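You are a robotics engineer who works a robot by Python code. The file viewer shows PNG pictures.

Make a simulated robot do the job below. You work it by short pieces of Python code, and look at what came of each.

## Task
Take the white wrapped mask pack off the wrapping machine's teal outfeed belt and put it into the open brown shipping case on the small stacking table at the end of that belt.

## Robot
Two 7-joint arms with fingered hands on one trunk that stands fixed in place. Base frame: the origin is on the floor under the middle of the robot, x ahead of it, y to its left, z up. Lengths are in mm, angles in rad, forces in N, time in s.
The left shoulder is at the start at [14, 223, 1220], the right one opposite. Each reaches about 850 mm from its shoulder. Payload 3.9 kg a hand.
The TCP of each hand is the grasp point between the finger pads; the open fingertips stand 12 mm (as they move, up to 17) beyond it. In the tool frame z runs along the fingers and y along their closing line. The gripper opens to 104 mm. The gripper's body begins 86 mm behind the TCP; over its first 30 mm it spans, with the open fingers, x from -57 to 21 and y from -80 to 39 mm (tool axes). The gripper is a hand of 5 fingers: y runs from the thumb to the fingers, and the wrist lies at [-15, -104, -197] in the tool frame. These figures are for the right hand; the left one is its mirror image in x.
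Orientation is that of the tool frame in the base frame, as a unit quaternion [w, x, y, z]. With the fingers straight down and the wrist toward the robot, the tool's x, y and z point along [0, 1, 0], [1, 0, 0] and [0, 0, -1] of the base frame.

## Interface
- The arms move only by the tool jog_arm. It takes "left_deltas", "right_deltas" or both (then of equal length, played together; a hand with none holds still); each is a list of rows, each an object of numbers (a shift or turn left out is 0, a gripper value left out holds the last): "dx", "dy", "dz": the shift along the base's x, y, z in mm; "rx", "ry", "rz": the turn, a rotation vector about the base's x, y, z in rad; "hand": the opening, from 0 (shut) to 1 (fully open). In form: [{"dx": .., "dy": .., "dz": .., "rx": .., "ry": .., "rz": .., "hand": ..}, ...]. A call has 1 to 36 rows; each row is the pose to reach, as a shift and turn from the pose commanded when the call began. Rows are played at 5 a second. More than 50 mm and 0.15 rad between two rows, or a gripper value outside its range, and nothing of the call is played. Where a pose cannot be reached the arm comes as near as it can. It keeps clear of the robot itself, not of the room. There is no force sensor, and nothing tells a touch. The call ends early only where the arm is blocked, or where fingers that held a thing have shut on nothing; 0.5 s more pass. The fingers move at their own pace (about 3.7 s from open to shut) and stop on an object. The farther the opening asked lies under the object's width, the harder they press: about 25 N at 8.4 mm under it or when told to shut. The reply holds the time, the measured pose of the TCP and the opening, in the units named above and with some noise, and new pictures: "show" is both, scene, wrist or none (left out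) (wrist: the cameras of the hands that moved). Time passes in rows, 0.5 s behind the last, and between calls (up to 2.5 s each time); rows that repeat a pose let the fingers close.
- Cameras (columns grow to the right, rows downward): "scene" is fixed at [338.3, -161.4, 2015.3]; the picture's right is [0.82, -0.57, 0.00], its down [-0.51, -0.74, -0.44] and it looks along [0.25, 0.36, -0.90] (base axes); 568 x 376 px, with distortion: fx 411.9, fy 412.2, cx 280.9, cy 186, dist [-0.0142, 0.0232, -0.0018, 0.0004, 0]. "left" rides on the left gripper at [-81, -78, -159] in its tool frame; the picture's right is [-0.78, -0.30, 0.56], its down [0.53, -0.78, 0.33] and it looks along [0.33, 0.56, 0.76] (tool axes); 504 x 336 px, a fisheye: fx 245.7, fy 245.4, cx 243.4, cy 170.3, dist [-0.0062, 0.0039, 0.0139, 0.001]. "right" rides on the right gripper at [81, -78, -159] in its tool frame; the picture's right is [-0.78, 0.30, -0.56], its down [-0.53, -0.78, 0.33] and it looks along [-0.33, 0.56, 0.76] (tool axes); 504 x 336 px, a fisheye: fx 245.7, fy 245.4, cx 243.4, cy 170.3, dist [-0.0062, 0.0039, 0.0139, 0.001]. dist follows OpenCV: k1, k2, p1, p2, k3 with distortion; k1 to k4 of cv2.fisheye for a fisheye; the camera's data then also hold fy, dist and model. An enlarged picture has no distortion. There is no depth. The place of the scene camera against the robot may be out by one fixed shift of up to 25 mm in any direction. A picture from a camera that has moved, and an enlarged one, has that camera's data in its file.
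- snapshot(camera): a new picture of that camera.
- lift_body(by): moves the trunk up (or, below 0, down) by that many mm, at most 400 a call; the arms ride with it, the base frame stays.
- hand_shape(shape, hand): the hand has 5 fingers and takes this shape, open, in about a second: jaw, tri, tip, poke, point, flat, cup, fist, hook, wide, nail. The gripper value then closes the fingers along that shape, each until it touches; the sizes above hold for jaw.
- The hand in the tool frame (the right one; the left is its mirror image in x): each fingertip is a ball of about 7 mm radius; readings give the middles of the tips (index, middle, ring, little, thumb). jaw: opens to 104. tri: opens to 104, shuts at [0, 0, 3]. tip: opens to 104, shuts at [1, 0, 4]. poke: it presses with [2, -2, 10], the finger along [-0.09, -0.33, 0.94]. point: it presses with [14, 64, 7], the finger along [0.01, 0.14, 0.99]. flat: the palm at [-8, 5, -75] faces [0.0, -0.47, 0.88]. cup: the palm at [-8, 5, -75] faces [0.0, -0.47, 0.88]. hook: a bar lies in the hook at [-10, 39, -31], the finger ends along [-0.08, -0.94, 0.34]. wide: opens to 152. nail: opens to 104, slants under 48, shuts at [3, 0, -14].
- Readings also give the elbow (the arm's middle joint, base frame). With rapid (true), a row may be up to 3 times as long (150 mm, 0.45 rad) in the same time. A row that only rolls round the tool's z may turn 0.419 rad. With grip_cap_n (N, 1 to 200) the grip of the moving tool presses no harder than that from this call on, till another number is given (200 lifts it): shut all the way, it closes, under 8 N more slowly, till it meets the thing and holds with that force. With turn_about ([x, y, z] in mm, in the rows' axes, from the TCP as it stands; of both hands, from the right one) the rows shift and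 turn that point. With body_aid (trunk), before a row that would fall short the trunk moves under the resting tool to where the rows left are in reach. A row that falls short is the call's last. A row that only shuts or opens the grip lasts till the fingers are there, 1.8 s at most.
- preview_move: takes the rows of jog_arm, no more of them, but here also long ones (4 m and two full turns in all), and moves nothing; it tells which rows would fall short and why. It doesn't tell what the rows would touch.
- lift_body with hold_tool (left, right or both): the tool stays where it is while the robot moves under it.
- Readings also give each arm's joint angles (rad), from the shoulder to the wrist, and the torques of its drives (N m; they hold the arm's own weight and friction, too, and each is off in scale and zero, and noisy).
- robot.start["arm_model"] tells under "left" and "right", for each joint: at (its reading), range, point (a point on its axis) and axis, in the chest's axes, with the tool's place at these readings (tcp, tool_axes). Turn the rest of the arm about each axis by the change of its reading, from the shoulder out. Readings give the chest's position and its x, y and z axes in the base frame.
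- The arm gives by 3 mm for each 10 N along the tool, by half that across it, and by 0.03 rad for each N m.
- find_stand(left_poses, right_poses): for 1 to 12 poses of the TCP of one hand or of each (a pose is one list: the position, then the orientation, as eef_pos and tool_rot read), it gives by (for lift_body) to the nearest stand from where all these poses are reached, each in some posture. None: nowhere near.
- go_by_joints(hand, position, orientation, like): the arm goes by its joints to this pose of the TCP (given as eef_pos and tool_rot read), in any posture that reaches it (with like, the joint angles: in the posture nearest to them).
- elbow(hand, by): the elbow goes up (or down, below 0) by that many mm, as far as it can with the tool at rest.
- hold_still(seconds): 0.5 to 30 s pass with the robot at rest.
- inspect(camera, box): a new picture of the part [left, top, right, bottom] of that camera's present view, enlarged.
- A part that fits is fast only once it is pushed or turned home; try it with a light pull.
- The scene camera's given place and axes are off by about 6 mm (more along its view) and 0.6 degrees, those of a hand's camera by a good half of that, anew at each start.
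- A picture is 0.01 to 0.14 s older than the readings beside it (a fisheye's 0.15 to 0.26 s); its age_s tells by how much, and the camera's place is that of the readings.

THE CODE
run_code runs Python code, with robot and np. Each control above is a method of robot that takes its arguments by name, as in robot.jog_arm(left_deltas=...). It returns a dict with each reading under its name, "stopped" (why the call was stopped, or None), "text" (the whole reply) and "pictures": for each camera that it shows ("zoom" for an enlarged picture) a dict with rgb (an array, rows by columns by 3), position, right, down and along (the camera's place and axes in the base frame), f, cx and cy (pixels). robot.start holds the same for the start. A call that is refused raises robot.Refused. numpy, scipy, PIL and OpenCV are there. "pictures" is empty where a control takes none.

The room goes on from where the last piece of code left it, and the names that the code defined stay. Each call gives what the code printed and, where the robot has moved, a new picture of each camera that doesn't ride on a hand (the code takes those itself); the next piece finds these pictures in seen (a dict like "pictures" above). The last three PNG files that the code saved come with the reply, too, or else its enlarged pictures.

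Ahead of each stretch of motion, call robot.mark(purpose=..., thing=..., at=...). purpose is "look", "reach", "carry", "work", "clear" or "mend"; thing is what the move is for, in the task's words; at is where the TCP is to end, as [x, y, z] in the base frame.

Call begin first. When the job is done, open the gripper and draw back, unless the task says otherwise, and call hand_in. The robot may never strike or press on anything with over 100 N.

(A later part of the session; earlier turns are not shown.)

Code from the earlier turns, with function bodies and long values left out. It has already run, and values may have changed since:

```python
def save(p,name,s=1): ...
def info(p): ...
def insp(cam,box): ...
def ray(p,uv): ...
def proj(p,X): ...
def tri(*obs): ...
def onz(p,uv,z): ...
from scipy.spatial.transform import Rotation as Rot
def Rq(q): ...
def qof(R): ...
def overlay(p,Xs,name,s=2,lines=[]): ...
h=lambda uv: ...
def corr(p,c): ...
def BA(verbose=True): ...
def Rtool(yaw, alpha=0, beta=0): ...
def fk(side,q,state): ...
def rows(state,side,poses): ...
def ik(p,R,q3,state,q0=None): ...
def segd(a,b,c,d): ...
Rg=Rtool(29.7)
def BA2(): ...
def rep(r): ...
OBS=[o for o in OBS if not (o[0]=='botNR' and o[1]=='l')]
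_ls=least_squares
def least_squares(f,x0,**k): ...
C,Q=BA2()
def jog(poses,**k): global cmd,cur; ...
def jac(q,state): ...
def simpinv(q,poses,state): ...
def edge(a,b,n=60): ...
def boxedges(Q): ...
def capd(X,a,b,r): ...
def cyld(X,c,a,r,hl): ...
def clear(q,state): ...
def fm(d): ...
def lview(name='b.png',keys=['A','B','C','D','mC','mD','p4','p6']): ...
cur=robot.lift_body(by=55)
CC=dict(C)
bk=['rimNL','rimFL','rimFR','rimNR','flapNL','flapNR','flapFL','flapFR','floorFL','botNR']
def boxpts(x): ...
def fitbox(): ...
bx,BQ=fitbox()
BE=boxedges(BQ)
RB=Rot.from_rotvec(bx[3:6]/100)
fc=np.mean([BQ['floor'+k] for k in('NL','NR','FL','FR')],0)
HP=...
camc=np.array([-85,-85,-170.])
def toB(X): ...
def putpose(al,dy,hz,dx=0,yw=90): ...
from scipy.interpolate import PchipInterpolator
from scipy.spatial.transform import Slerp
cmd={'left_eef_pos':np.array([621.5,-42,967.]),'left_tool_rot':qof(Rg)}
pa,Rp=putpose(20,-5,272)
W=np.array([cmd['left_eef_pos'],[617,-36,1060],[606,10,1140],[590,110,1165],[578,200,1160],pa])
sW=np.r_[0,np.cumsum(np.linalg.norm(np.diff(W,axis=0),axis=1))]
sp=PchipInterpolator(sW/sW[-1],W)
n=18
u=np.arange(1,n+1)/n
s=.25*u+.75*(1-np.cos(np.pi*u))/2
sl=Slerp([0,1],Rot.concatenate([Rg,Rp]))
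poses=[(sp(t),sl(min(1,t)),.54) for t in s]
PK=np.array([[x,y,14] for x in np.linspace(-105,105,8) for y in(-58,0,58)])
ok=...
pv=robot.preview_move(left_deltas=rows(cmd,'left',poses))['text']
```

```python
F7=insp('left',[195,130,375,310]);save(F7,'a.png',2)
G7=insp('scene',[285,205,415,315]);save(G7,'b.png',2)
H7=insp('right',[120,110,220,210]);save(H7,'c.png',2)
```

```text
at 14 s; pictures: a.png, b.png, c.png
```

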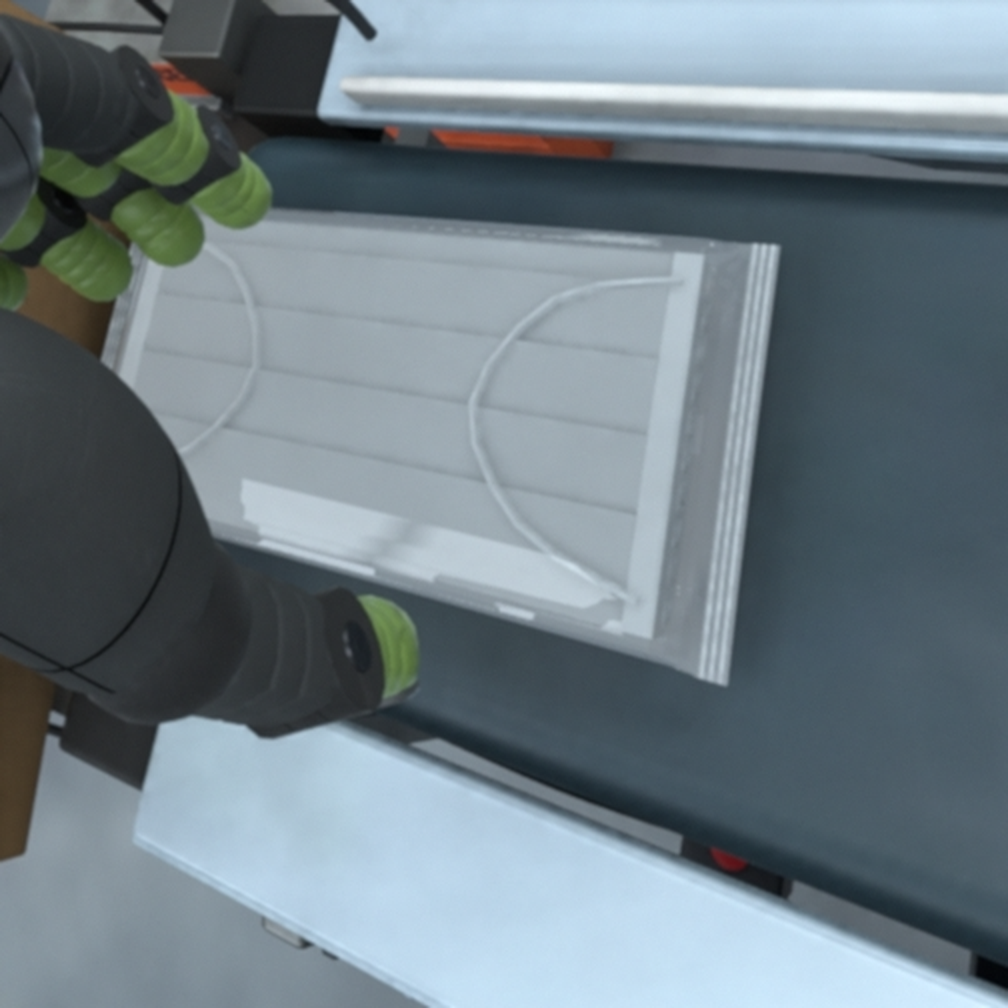

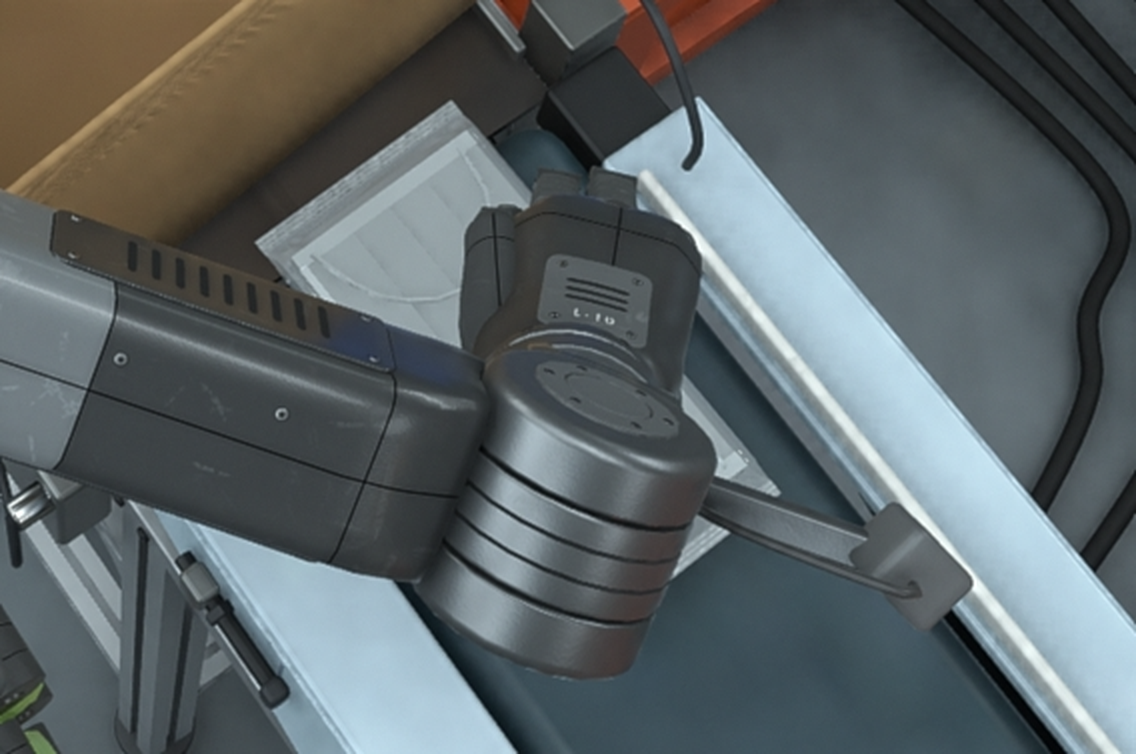

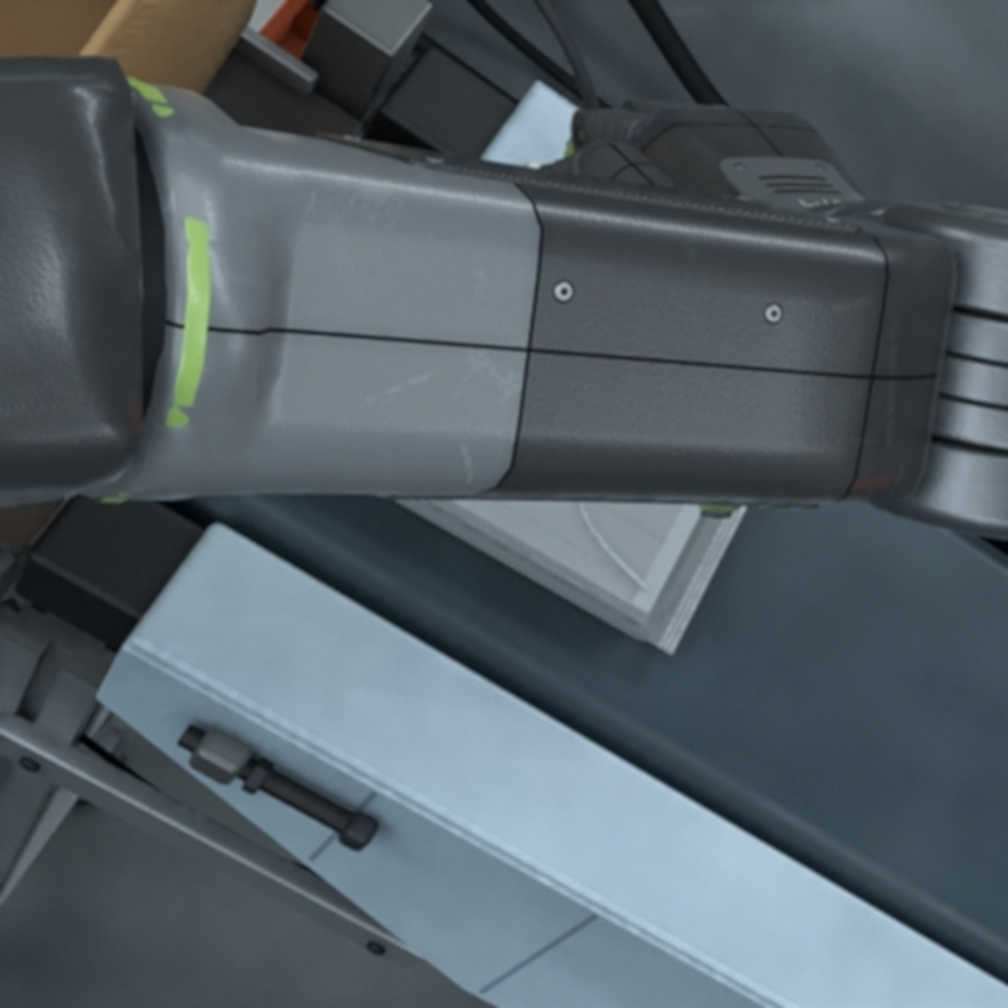

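```python
f7=corr(F7,CC['m']);g7=corr(G7,CC['s']);h7=corr(H7,CC['r'])
print('C',tri((f7,h((727,686))),(h7,h((671,655)))))
print('rod',proj(f7,Q['rod_end'])*2, 'cover',proj(f7,Q['nearcover_out'])*2,proj(h7,Q['nearcover_out'])*2,tri((f7,h((136,832))),(h7,h((124,643)))))
N={'A':onz(g7,h((452,100)),912),'B':onz(g7,h((255,242)),912),'C':onz(f7,h((727,686)),912),'D':onz(f7,h((780,245)),912)}
print(N,[np.linalg.norm(N[a]-N[b]).round(1) for a,b in['AB','BC','CD','DA']])
pc2=np.mean(list(N.values()),0);ax=N['A']+N['B']-N['C']-N['D'];yw2=np.degrees(np.arctan2(ax[1],ax[0]))-90;print(pc2,yw2)
a,b=onz(f7,h((145,350)),919),onz(f7,h((645,434)),919);print(a,b,np.degrees(np.arctan2(*(a-b)[1::-1]))-90)
for be in(0,6):
  for q3 in(-1.9,-2.1,-2.3,-2.5):
    q,e=ik(pc2+[0,-8,0],Rtool(yw2,0,be),q3,cur);print(be,q.round(2).tolist(),round(e,1),fk('left',q,cur)[2][3],fm(clear(q,cur)))
print(Rtool(0,0,6).apply([43,49,-15]))
```

```text
C (array([588. , -97.4, 912.6]), array([0.1, 0.1]))
rod [[354.9  85.8]] cover [[136.3 830.1]] [[122.5 646.1]] (array([495. ,  55.3, 901.5]), array([0.6, 0.6]))
{'A': array([685.5, 111.6, 912. ]), 'B': array([580.6, 107.9, 912. ]), 'C': array([588. , -97.2, 912. ]), 'D': array([692.7, -92.6, 912. ])} [np.float64(104.9), np.float64(205.2), np.float64(104.8), np.float64(204.4)]
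[636.7   7.4 912. ] 2.031024803950288
[631.9  87.8 919. ] [639.2 -71.1 919. ] 2.6178183894814566
0 [1.4, 0.04, -1.9, 0.89, -2.15, 0.88, -1.9] 0.0 [ 333.1  213.1 1216.2] {'upper': 41, 'elbow': 27, 'fore': -17, 'wrist': 92, 'flange': 89}
0 [1.48, -0.0, -2.1, 0.89, -1.99, 0.8, -1.83] 0.0 [ 336.2  202.5 1239.1] {'upper': 57, 'elbow': 40, 'fore': -4, 'wrist': 95, 'flange': 89}
0 [1.56, -0.06, -2.3, 0.89, -1.83, 0.7, -1.79] 0.0 [ 336.8  187.3 1260. ] {'upper': 74, 'elbow': 57, 'fore': 9, 'wrist': 96, 'flange': 89}
0 [1.62, -0.12, -2.5, 0.89, -1.65, 0.6, -1.76] 0.0 [ 334.8  167.9 1277.7] {'upper': 91, 'elbow': 75, 'fore': 22, 'wrist': 96, 'flange': 89}
6 [1.39, -0.03, -1.9, 0.81, -2.16, 0.96, -1.95] 0.0 [ 331.4  191.6 1213.7] {'upper': 42, 'elbow': 29, 'fore': -19, 'wrist': 112, 'flange': 106}
6 [1.47, -0.07, -2.1, 0.81, -2.0, 0.88, -1.9] 0.0 [ 333.9  181.9 1234.8] {'upper': 56, 'elbow': 39, 'fore': -3, 'wrist': 114, 'flange': 106}
6 [1.54, -0.12, -2.3, 0.81, -1.82, 0.8, -1.86] 0.0 [ 333.9  168.  1253.8] {'upper': 72, 'elbow': 54, 'fore': 12, 'wrist': 116, 'flange': 106}
6 [1.6, -0.18, -2.5, 0.81, -1.63, 0.71, -1.84] 0.0 [ 331.4  150.6 1269.9] {'upper': 87, 'elbow': 70, 'fore': 27, 'wrist': 116, 'flange': 106}
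[49.  41.2 19.4]
at 14 s; pictures: none, as the robot has not moved
```

```python
for yw,be,al in((2,0,0),(10,0,0),(10,3,0),(12,4,0),(15,0,0)):
  for z,q3 in((975,-1.75),(965,-1.75),(911,-2.25),(911,-2.4)):
    q,e=ik(np.array([637,-3,z]),Rtool(yw,al,be),q3,cur);print(yw,be,z,q3,round(e,1),fk('left',q,cur)[2][3],fm(clear(q,cur)))
```

```text
2 0 975 -1.75 0.0 [ 336.4  230.4 1238. ] {'upper': 54, 'elbow': 38, 'fore': 17, 'wrist': 126, 'flange': 95}
2 0 965 -1.75 0.0 [ 335.6  228.6 1231.6] {'upper': 50, 'elbow': 33, 'fore': 10, 'wrist': 120, 'flange': 93}
2 0 911 -2.25 0.0 [ 336.6  188.9 1253.4] {'upper': 69, 'elbow': 52, 'fore': 5, 'wrist': 98, 'flange': 91}
2 0 911 -2.4 0.0 [ 335.8  175.7 1267.5] {'upper': 82, 'elbow': 65, 'fore': 15, 'wrist': 98, 'flange': 91}
10 0 975 -1.75 0.0 [ 336.5  216.4 1237.1] {'upper': 54, 'elbow': 38, 'fore': 16, 'wrist': 138, 'flange': 103}
10 0 965 -1.75 0.0 [ 335.6  214.6 1230.7] {'upper': 50, 'elbow': 33, 'fore': 9, 'wrist': 132, 'flange': 101}
10 0 911 -2.25 0.0 [ 334.7  175.7 1249.8] {'upper': 67, 'elbow': 50, 'fore': 7, 'wrist': 112, 'flange': 102}
10 0 911 -2.4 0.0 [ 333.7  163.2 1263.1] {'upper': 80, 'elbow': 63, 'fore': 18, 'wrist': 112, 'flange': 102}
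10 3 975 -1.75 0.0 [ 336.   204.6 1236.6] {'upper': 55, 'elbow': 38, 'fore': 16, 'wrist': 147, 'flange': 110}
10 3 965 -1.75 0.0 [ 335.1  202.6 1230.2] {'upper': 51, 'elbow': 34, 'fore': 9, 'wrist': 142, 'flange': 108}
10 3 911 -2.25 0.0 [ 332.7  164.7 1245.8] {'upper': 66, 'elbow': 49, 'fore': 9, 'wrist': 121, 'flange': 110}
10 3 911 -2.4 0.0 [ 331.4  153.2 1258.2] {'upper': 77, 'elbow': 60, 'fore': 21, 'wrist': 122, 'flange': 110}
12 4 975 -1.75 0.0 [ 335.4  196.1 1236.1] {'upper': 55, 'elbow': 38, 'fore': 17, 'wrist': 153, 'flange': 114}
12 4 965 -1.75 0.0 [ 334.4  194.1 1229.7] {'upper': 51, 'elbow': 34, 'fore': 9, 'wrist': 148, 'flange': 113}
12 4 911 -2.25 0.0 [ 330.8  156.8 1242.5] {'upper': 65, 'elbow': 48, 'fore': 11, 'wrist': 127, 'flange': 115}
12 4 911 -2.4 0.0 [ 329.6  146.  1254.2] {'upper': 75, 'elbow': 58, 'fore': 23, 'wrist': 128, 'flange': 115}
15 0 975 -1.75 0.0 [ 336.1  206.5 1236.5] {'upper': 55, 'elbow': 38, 'fore': 16, 'wrist': 145, 'flange': 108}
15 0 965 -1.75 0.0 [ 335.1  204.6 1230.1] {'upper': 50, 'elbow': 33, 'fore': 8, 'wrist': 140, 'flange': 106}
15 0 911 -2.25 0.0 [ 333.   166.4 1246.5] {'upper': 66, 'elbow': 49, 'fore': 8, 'wrist': 120, 'flange': 109}
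15 0 911 -2.4 0.0 [ 331.8  154.7 1259.1] {'upper': 78, 'elbow': 61, 'fore': 20, 'wrist': 121, 'flange': 109}
at 14 s; pictures: none, as the robot has not moved
```

```python
cmd={'left_eef_pos':np.array(cur['left_eef_pos']),'left_tool_rot':cur['left_tool_rot']}
Rg2=Rtool(5);p1=np.array([637.5,-2,975.]);p0=cmd['left_eef_pos'].copy()
sl=Slerp([0,1],Rot.concatenate([Rq(cmd['left_tool_rot']),Rg2]))
robot.mark(purpose='mend',thing='white wrapped mask pack',at=[638,-2,910])
jog([(p0+(p1-p0)*t,sl(t),.54+.28*min(1,t*1.3)) for t in(.1,.3,.52,.74,.92,1)])
print(fm(clear(cur['left_joint angles'],cur)))
q,e=ik(p1,Rg2,-2.54,cur);by=fk('left',q,cur)[2][3][2]-fk('left',cur['left_joint angles'],cur)[2][3][2];print(by)
cur=robot.elbow(hand='left',by=float(by+6));rep(cur)
print(fm(clear(cur['left_joint angles'],cur)))
Q.update(N);L8=lview(keys=list('ABCD'))
```

```text
None
 15.8
 [636.7, -1.3, 974.5]
 [0.004, 0.675, 0.738, -0.003]
 123.3
 [[-5.3, 69.0, -3.2], [10.8, 68.8, -1.7], [28.0, 70.0, -5.8], [43.0, 66.3, -26.4], [0.4, -70.3, -4.0]]
 [1.492, 0.077, -1.81, 1.002, -2.138, 1.037, -1.873]
 [20.94, -1.31, 6.09, -0.13, -0.55, -0.12, -0.02]
 [335.6, 227.7, 1244.9]
 [-28.1, -0.6, 1275.8]
 flap 59.35135711008254
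{'upper': 60, 'elbow': 44, 'fore': 22, 'wrist': 127, 'flange': 96}
85.4090290819031
None
 17.5
 [637.2, -1.0, 974.7]
 [0.003, 0.673, 0.739, -0.001]
 123.3
 [[-5.3, 69.0, -3.2], [10.8, 68.8, -1.7], [28.0, 70.0, -5.8], [43.0, 66.3, -26.4], [0.4, -70.3, -4.0]]
 [1.803, -0.143, -2.555, 1.0, -1.485, 0.641, -1.742]
 [19.98, 1.03, 3.66, -4.12, -0.53, 0.0, -0.06]
 [329.3, 163.2, 1335.7]
 [-28.1, -1.0, 1275.6]
 flap 107.95482607253717
{'upper': 145, 'elbow': 128, 'fore': 72, 'wrist': 123, 'flange': 96}
at 18 s; pictures: scene, b.png
```

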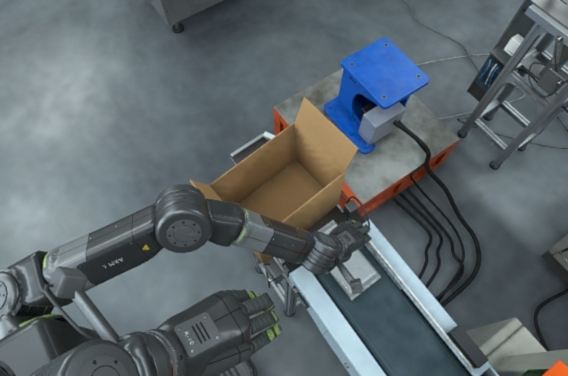

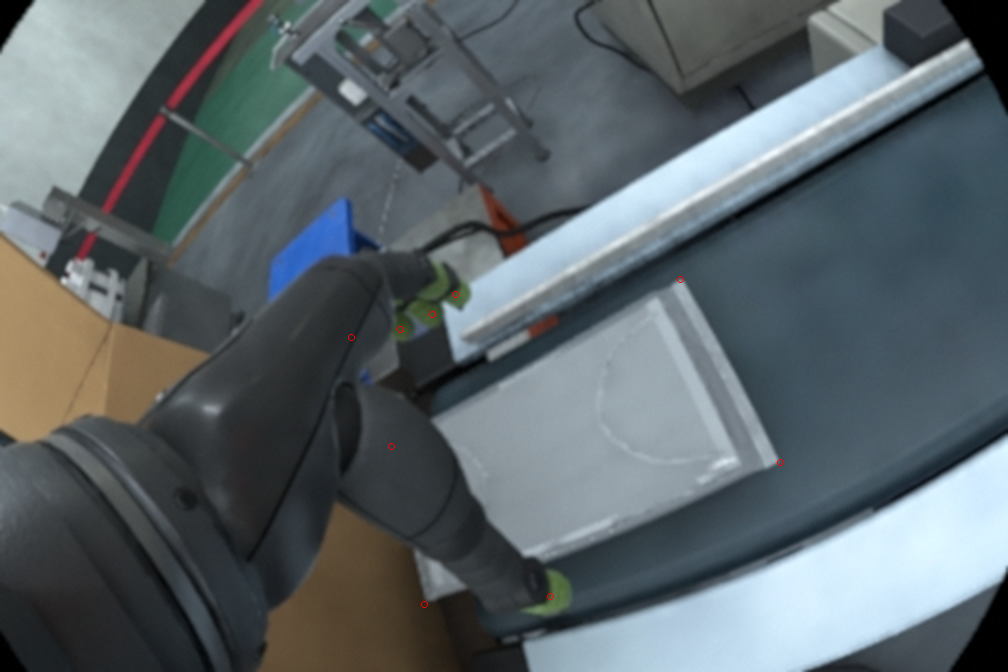

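```python
g3=np.array([638,-2,910.5])
robot.mark(purpose='mend',thing='white wrapped mask pack',at=g3.tolist())
jog([(p1+(g3-p1)*t,Rg2,.79) for t in(.42,.85,1)])
cl=clear(cur['left_joint angles'],cur);print(fm(cl))
L9=lview('a.png',keys=list('ABCD'))
if cl['fore']>8 and not cur['stopped']:
    jog([(g3,Rg2,.3),(g3,Rg2,.3)],grip_cap_n=12)
    print(fm(clear(cur['left_joint angles'],cur)))
    L10=lview(keys=list('ABCD'))
    F10=insp('left',[160,85,410,325]);save(F10,'c.png',2)
```

```text
None
 18.6
 [636.6, -2.7, 910.3]
 [0.002, 0.674, 0.739, 0.0]
 117.1
 [[-5.4, 65.6, -0.3], [11.4, 67.4, -1.0], [27.5, 68.1, -6.2], [43.4, 64.0, -25.0], [0.0, -65.6, -1.4]]
 [1.581, -0.105, -2.389, 0.873, -1.758, 0.698, -1.714]
 [20.51, -1.16, 3.91, -3.31, -0.38, -0.15, -0.02]
 [333.4, 174.2, 1265.1]
 [-27.8, -1.8, 1277.7]
 flap 52.489089716554965
{'upper': 81, 'elbow': 64, 'fore': 16, 'wrist': 104, 'flange': 96}
None
 20.6
 [636.5, -2.9, 910.4]
 [0.003, 0.674, 0.739, -0.001]
 36.4
 [[-5.9, 18.7, 3.2], [10.9, 23.2, 2.9], [26.7, 21.0, 1.0], [43.7, 24.2, -11.9], [-1.1, -24.0, 2.4]]
 [1.583, -0.105, -2.388, 0.871, -1.754, 0.698, -1.717]
 [20.03, -0.17, 3.91, -2.67, -0.51, -0.03, 0.06]
 [333.4, 174.2, 1265.1]
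 [-27.8, -1.6, 1277.7]
 flap 53.30355433575373
{'upper': 82, 'elbow': 64, 'fore': 17, 'wrist': 104, 'flange': 96}
at 21 s; pictures: scene, a.png, b.png, c.png
```

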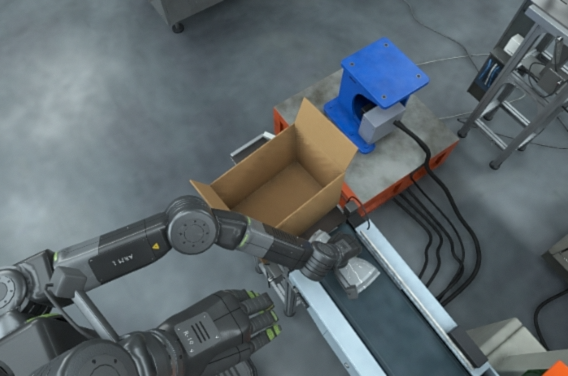

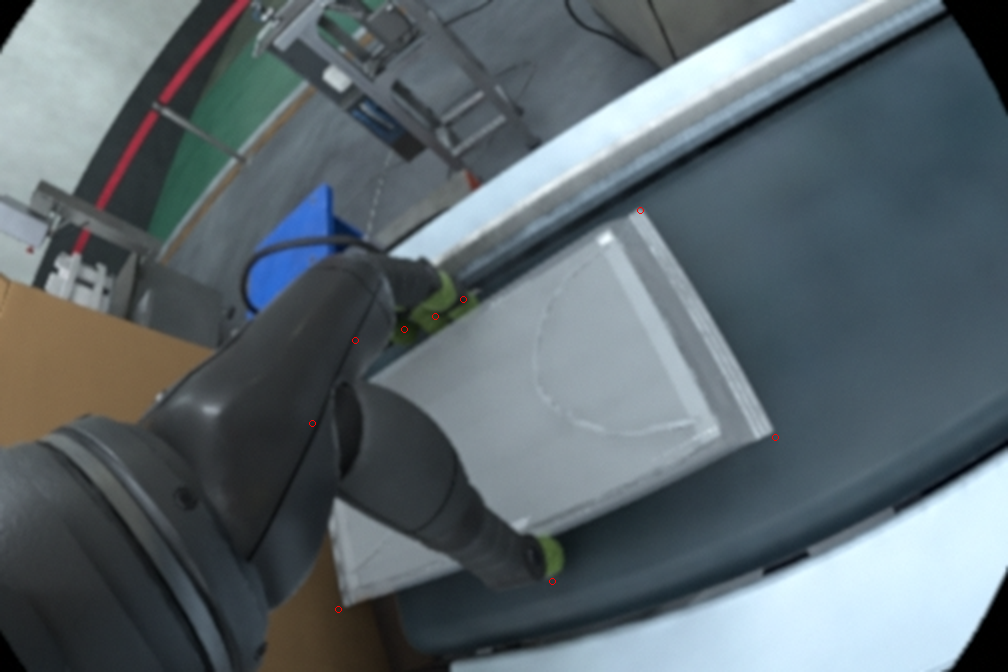

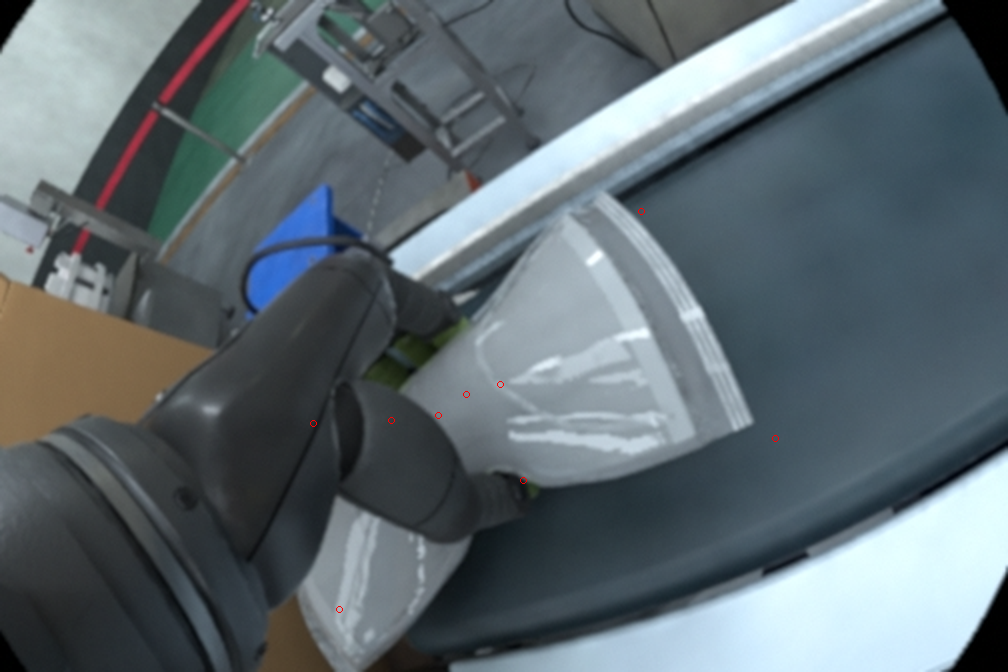

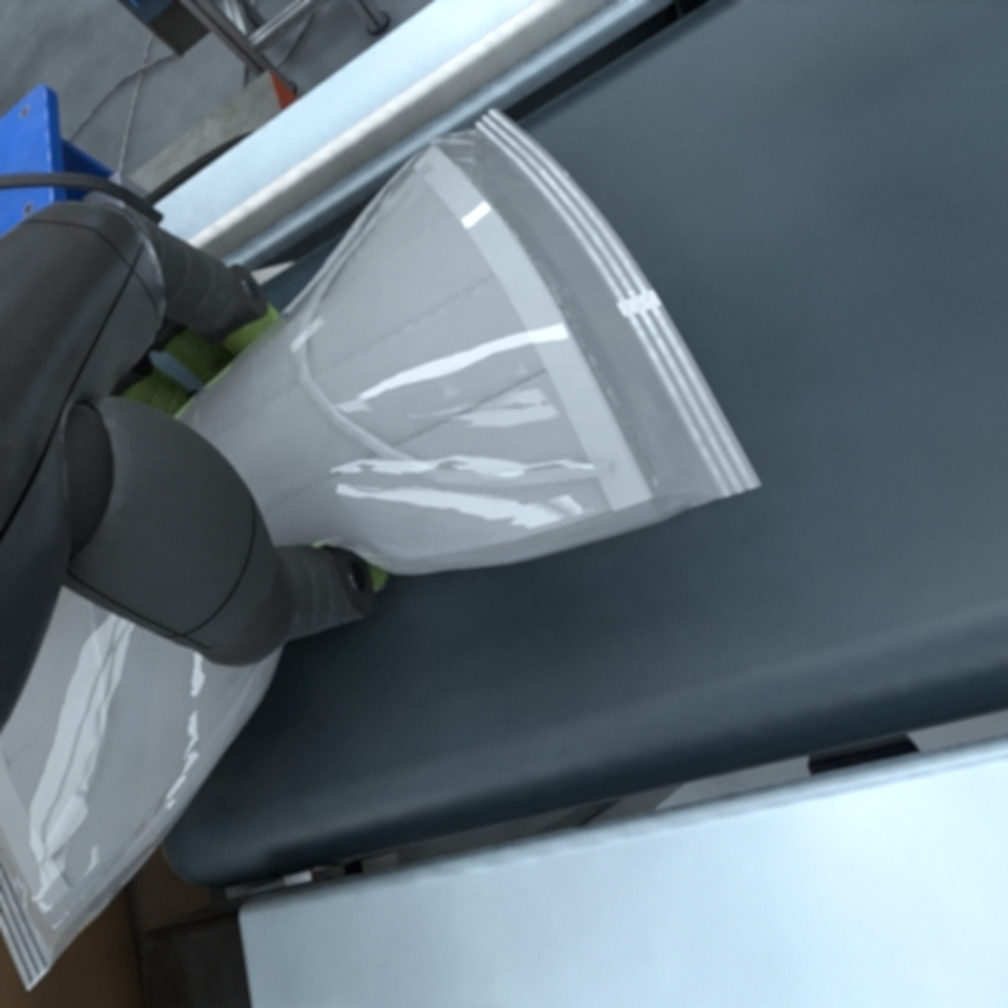

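```python
p2=np.array([634,-10,982.])
robot.mark(purpose='carry',thing='white wrapped mask pack',at=pa.tolist())
jog([(g3+(p2-g3)*t,Rg2,.19) for t in(.14,.38,.66,.88,1)])
print(fm(clear(cur['left_joint angles'],cur)))
L11=lview(keys=[])
F11=insp('left',[160,85,410,325]);save(F11,'c.png',2)
G11=insp('scene',[285,205,415,315]);save(G11,'d.png',2)
```

```text
None
 22.9
 [632.4, -8.5, 982.9]
 [0.002, 0.674, 0.739, 0.0]
 22.8
 [[-5.3, 14.7, 3.9], [11.3, 15.3, 4.1], [27.3, 9.8, -0.3], [43.2, 12.8, -11.7], [-0.3, -27.0, 3.0]]
 [1.639, 0.014, -2.084, 1.012, -1.913, 0.92, -1.78]
 [20.35, -0.86, 5.54, -2.13, -0.53, -0.19, -0.01]
 [337.9, 209.0, 1289.9]
 [-28.1, -1.2, 1276.6]
 flap 86.84359858463537
{'upper': 99, 'elbow': 84, 'fore': 50, 'wrist': 131, 'flange': 105}
at 24 s; pictures: scene, b.png, c.png, d.png
```

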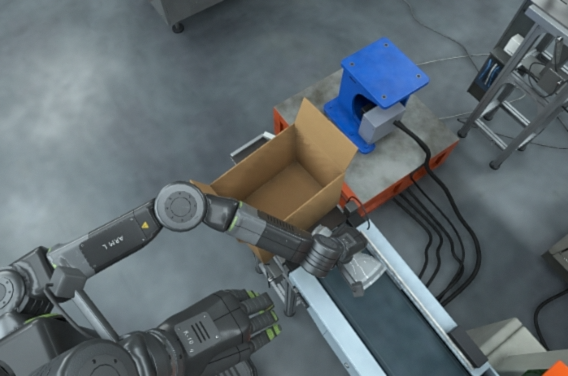

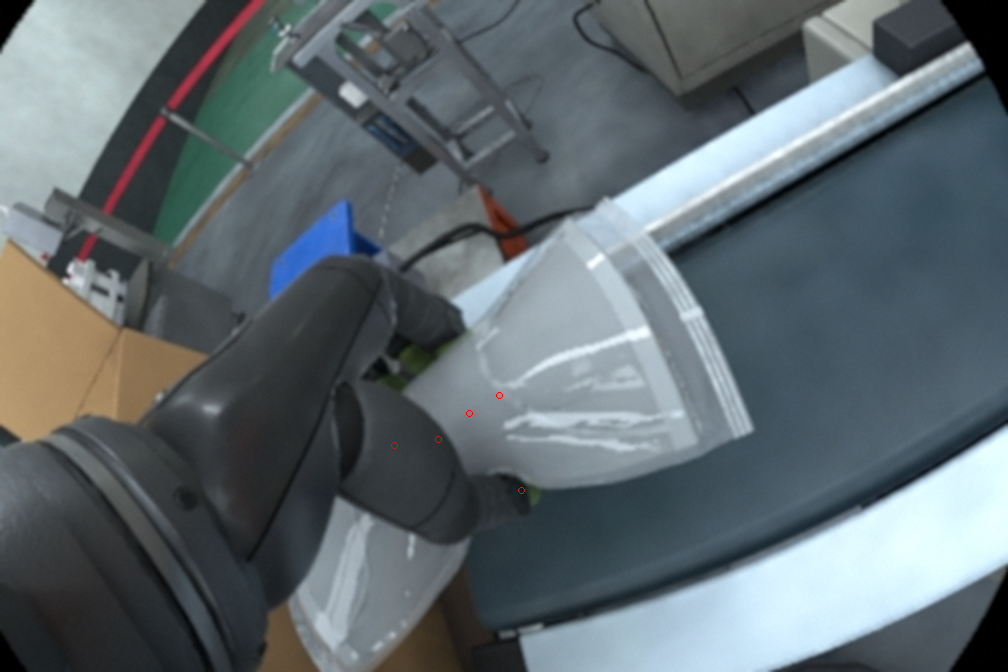

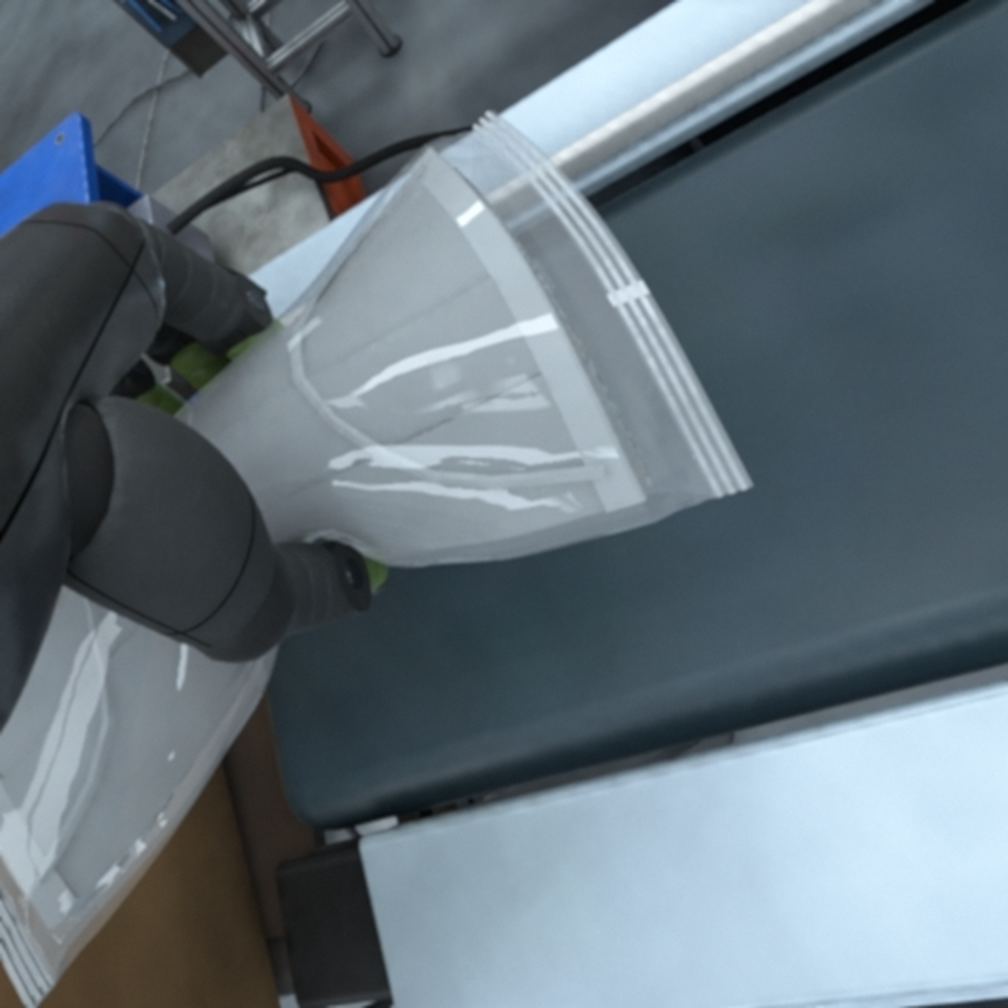

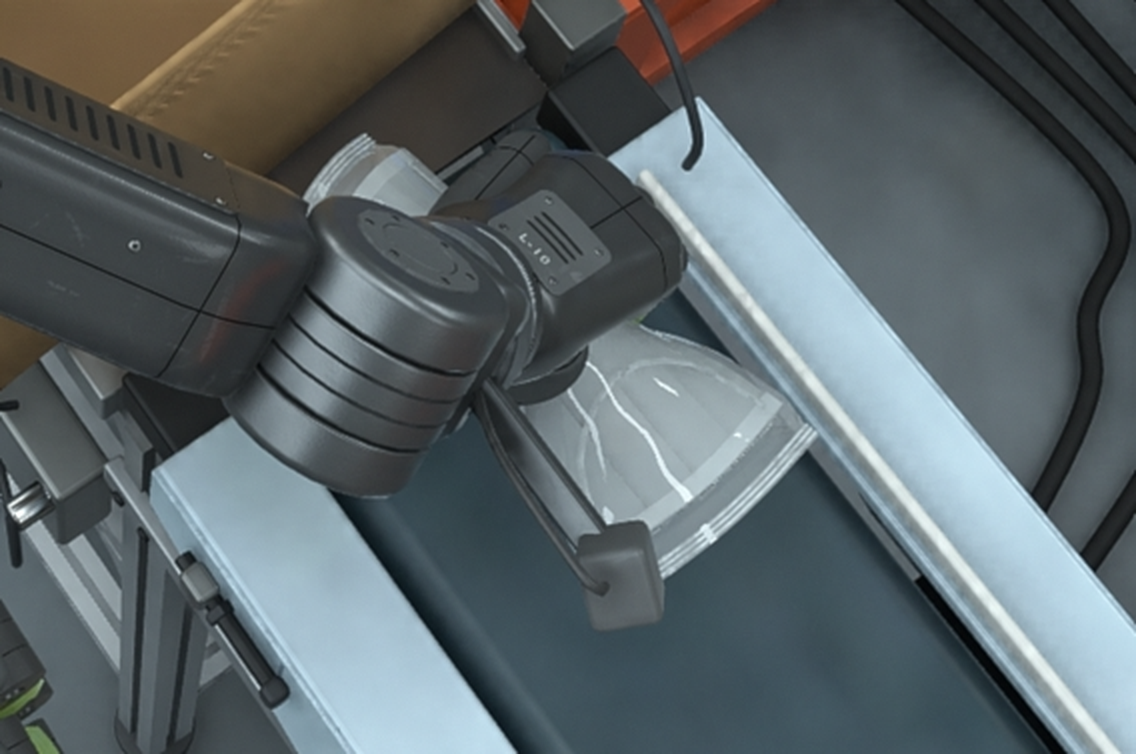

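```python
f=corr(F11,CC['m']);gg=corr(G11,CC['s'])
toT=lambda X:Rq(cur['left_tool_rot']).inv().apply(np.array(X)-cur['left_eef_pos'])
print('D',toT(tri((f,h((493,112))),(gg,h((818,437))))[0]))
for z in(972,982):
    print(z,'B',toT(onz(f,h((33,1005)),z)),'C',toT(onz(f,h((752,487)),z)),'D',toT(onz(f,h((493,112)),z)),'A',toT(onz(gg,h((364,133)),z)))
```

```text
D [-87.2  45.5 -21.1]
972 B [141.2 -88.5  10.2] C [-86.6 -48.6  11. ] D [-88.9  74.2  11.4] A [114.3   6.8  10.6]
982 B [128.3 -88.    0.3] C [-86.3 -50.4   1. ] D [-88.6  65.3   1.3] A [112.    3.8   0.6]
at 24 s; pictures: none, as the robot has not moved
```

```python
pp=lambda hz:putpose(20,-4,hz,dx=4,yw=85)
pb,Rp=pp(105)
W=np.array([p2,[626,-14,1065],[612,20,1140],[594,110,1165],[582,205,1160],pp(245)[0],pp(180)[0],pb])
sW=np.r_[0,np.cumsum(np.linalg.norm(np.diff(W,axis=0),axis=1))];sp=PchipInterpolator(sW/sW[-1],W);tr_=sW[4]/sW[-1]+.03
n=25;u=np.arange(1,n+1)/n;s=.4*u+.6*(1-np.cos(np.pi*u))/2
sl=Slerp([0,1],Rot.concatenate([Rg2,Rp]))
def ez(t): t=min(1,t);return .6*t+.4*(3*t*t-2*t**3)
poses=[(sp(t),sl(min(1,ez(t/tr_))),None) for t in s]
PK=np.vstack([edge(np.array(a,float),np.array(b,float),10) for a,b in[((112,-88,-5),(110,0,-5)),((110,0,-5),(-88,52,-5)),((-88,52,-5),(-87,-54,-5)),((-87,-54,-5),(112,-88,-5)),((-50,0,15),(60,-20,15))]])
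ok=True
for p,R,_ in poses:
    X=R.apply(PK)+p;d=np.linalg.norm(X[:,None]-BE[None],axis=2).min()
    dc=np.linalg.norm(BE-(R.apply(camc)+p),axis=1).min()-28
    q,e=ik(p,R,-1.6,cur);c=min(clear(q,cur).values());print(p,round(d),round(c),round(dc),round(e,1))
    ok&=d>8 and c>10 and dc>10
pv=robot.preview_move(left_deltas=rows(cmd,'left',poses))['text'];print(pv)
if ok and 'every row is in reach' in pv:
    robot.mark(purpose='carry',thing='white wrapped mask pack',at=pp(22)[0].tolist())
    jog(poses);print(fm(clear(cur['left_joint angles'],cur)))
    L12=lview(keys=list(BQ))
    G12=insp('scene',[175,85,375,285]);overlay(corr(G12,CC['s']),[BQ[k] for k in BQ if k[:3] in('rim','fla')],'c.png')
```

```text
[633.3 -11.3 992.5] 94 16 229 0.0
[ 632.4  -12.5 1005.6] 85 26 236 0.0
[ 631.   -13.4 1021. ] 77 38 245 0.0
[ 629.2  -13.9 1038.5] 66 53 255 0.0
[ 626.9  -14.  1057.8] 57 69 267 0.0
[ 624.   -12.5 1079.5] 52 86 280 0.0
[ 620.2   -4.4 1104.7] 53 106 290 0.0
[ 615.5    8.9 1128.3] 60 124 289 0.0
[ 610.6   24.8 1143.2] 67 135 277 0.0
[ 605.    48.5 1153.7] 72 142 258 0.0
[ 599.2   78.6 1161.7] 77 148 236 0.0
[ 594.1  109.3 1165. ] 64 151 214 0.0
[ 589.5  140.1 1164.6] 62 152 195 0.0
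[ 585.2  171.7 1163.2] 62 152 183 0.0
[ 582.4  198.6 1160.9] 65 151 178 0.0
[ 581.3  219.9 1149.9] 66 145 166 0.0
[ 580.8  234.9 1122.6] 54 129 142 0.0
[ 581.3  235.9 1098.1] 42 112 123 0.0
[ 583.   235.9 1073.7] 34 95 104 0.0
[ 584.7  235.9 1051.1] 24 79 88 0.0
[ 586.   235.9 1031.2] 28 65 77 0.0
[ 587.   235.9 1013.5] 41 53 69 0.0
[588.  235.8 998.3] 54 42 65 0.0
[588.8 235.8 985.6] 66 33 63 0.0
[589.4 235.8 975.4] 76 26 62 0.0
every row is in reach
left fingertips at the last pose, as now bent (base frame): [[595.0, 249.0, 966.0], [578.0, 249.0, 965.0], [561.0, 246.0, 969.0], [545.0, 252.0, 979.0], [588.0, 210.0, 981.0]]
None
 29.8
 [589.4, 236.3, 976.6]
 [0.031, 0.005, 0.984, -0.176]
 22.7
 [[-5.3, 14.7, 3.9], [11.3, 15.3, 4.1], [28.4, 8.8, 0.2], [42.9, 12.4, -12.1], [-0.3, -27.0, 3.0]]
 [1.651, 0.463, -2.021, 1.127, -1.6, 1.36, -0.878]
 [20.1, -1.22, 6.1, -1.05, -0.33, 0.31, 0.05]
 [308.1, 351.3, 1294.3]
 [-26.7, 1.4, 1275.9]
 flap 98.55803503289283
{'upper': 111, 'elbow': 94, 'fore': 62, 'wrist': 81, 'flange': 59}
at 31 s; pictures: scene, b.png, c.png
```

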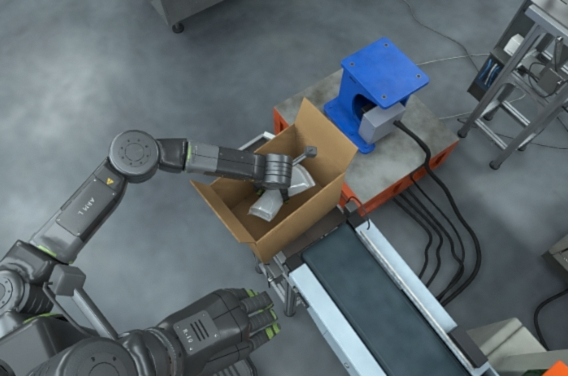

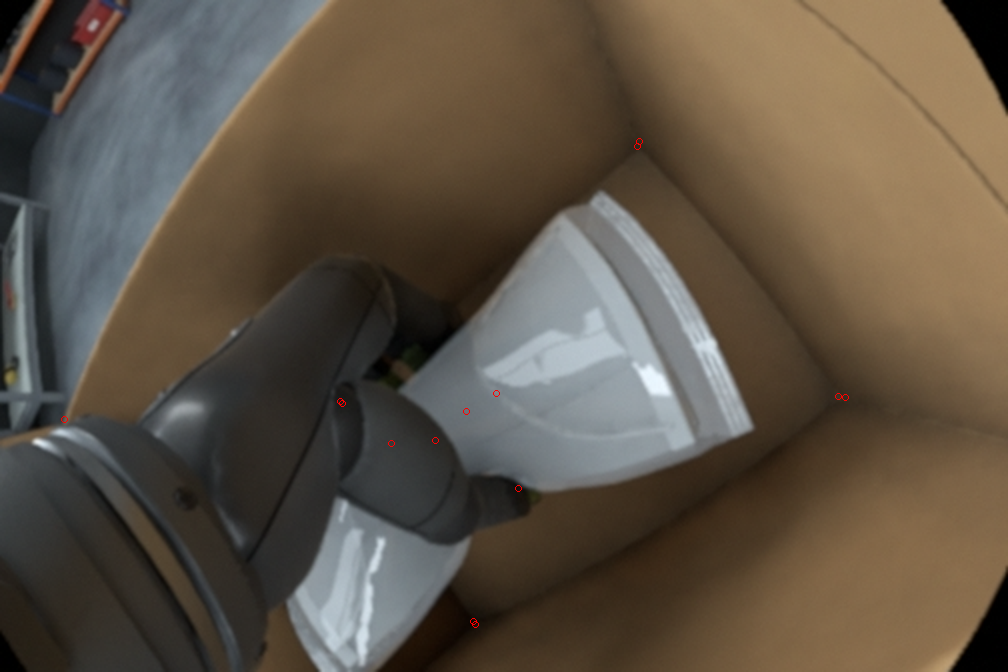

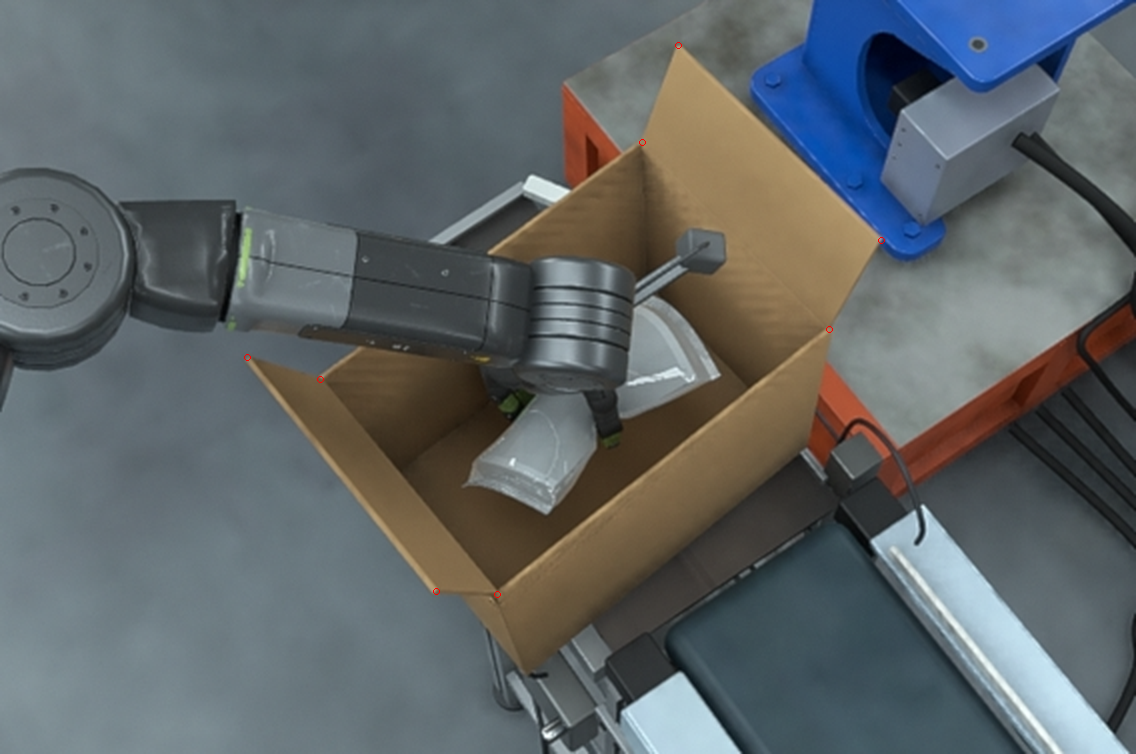

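```python
pe=pp(31)[0]
for q3 in(-2.0,-2.25,-2.45):
    q,e=ik(pe,Rp,q3,cur);print(q3,fm(clear(q,cur)))
robot.mark(purpose='carry',thing='white wrapped mask pack',at=pe.tolist())
cur=robot.elbow(hand='left',by=58);print(cur['left_joint angles'],cur['stopped'])
if cur['left_joint angles'][2]<-2.35 and not cur['stopped']:
    jog([(pb+(pe-pb)*t,Rp,None) for t in(.3,.65,.9,1)]);print(fm(clear(cur['left_joint angles'],cur)))
    L13=lview('a.png',keys=list(BQ))
    if not cur['stopped']:
        robot.mark(purpose='clear',thing='white wrapped mask pack',at=pe.tolist())
        jog([(pe,Rp,.72)]);print(fm(clear(cur['left_joint angles'],cur)))
    L14=lview(keys=list(BQ))
    G14=insp('scene',[175,85,375,285]);overlay(corr(G14,CC['s']),[BQ[k] for k in BQ if k[:3] in('rim','fla')],'c.png')
```

```text
-2.0 {'upper': 65, 'elbow': 51, 'fore': 10, 'wrist': 21, 'flange': 36}
-2.25 {'upper': 82, 'elbow': 66, 'fore': 27, 'wrist': 21, 'flange': 36}
-2.45 {'upper': 98, 'elbow': 82, 'fore': 38, 'wrist': 21, 'flange': 36}
[1.854, 0.305, -2.512, 1.127, -1.183, 1.096, -0.927] None
None
 34.2
 [594.4, 236.9, 899.9]
 [0.031, 0.005, 0.984, -0.174]
 22.7
 [[-5.3, 14.7, 3.9], [11.3, 15.3, 4.1], [28.4, 8.8, 0.2], [42.9, 12.4, -12.1], [-0.3, -27.0, 3.0]]
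 [1.592, 0.342, -2.265, 0.981, -1.443, 1.138, -0.904]
 [20.25, -1.31, 4.76, -2.35, -0.27, 0.17, -0.05]
 [325.1, 318.2, 1272.1]
 [-28.0, 0.3, 1276.8]
 flap 61.95576822454329
{'upper': 85, 'elbow': 68, 'fore': 28, 'wrist': 23, 'flange': 37}
None
 36.2
 [594.6, 236.4, 900.2]
 [0.033, 0.005, 0.984, -0.175]
 107.4
 [[-5.7, 57.5, 3.3], [10.4, 61.6, 1.7], [26.7, 62.7, -1.8], [43.0, 59.7, -21.0], [-1.0, -62.7, -0.1]]
 [1.592, 0.34, -2.267, 0.981, -1.442, 1.136, -0.904]
 [19.8, -0.74, 4.8, -1.94, -0.31, 0.28, 0.01]
 [325.1, 318.2, 1272.1]
 [-28.0, 0.3, 1276.8]
 flap 61.77968871393689
{'upper': 84, 'elbow': 68, 'fore': 28, 'wrist': 22, 'flange': 37}
at 36 s; pictures: scene, a.png, b.png, c.png
```

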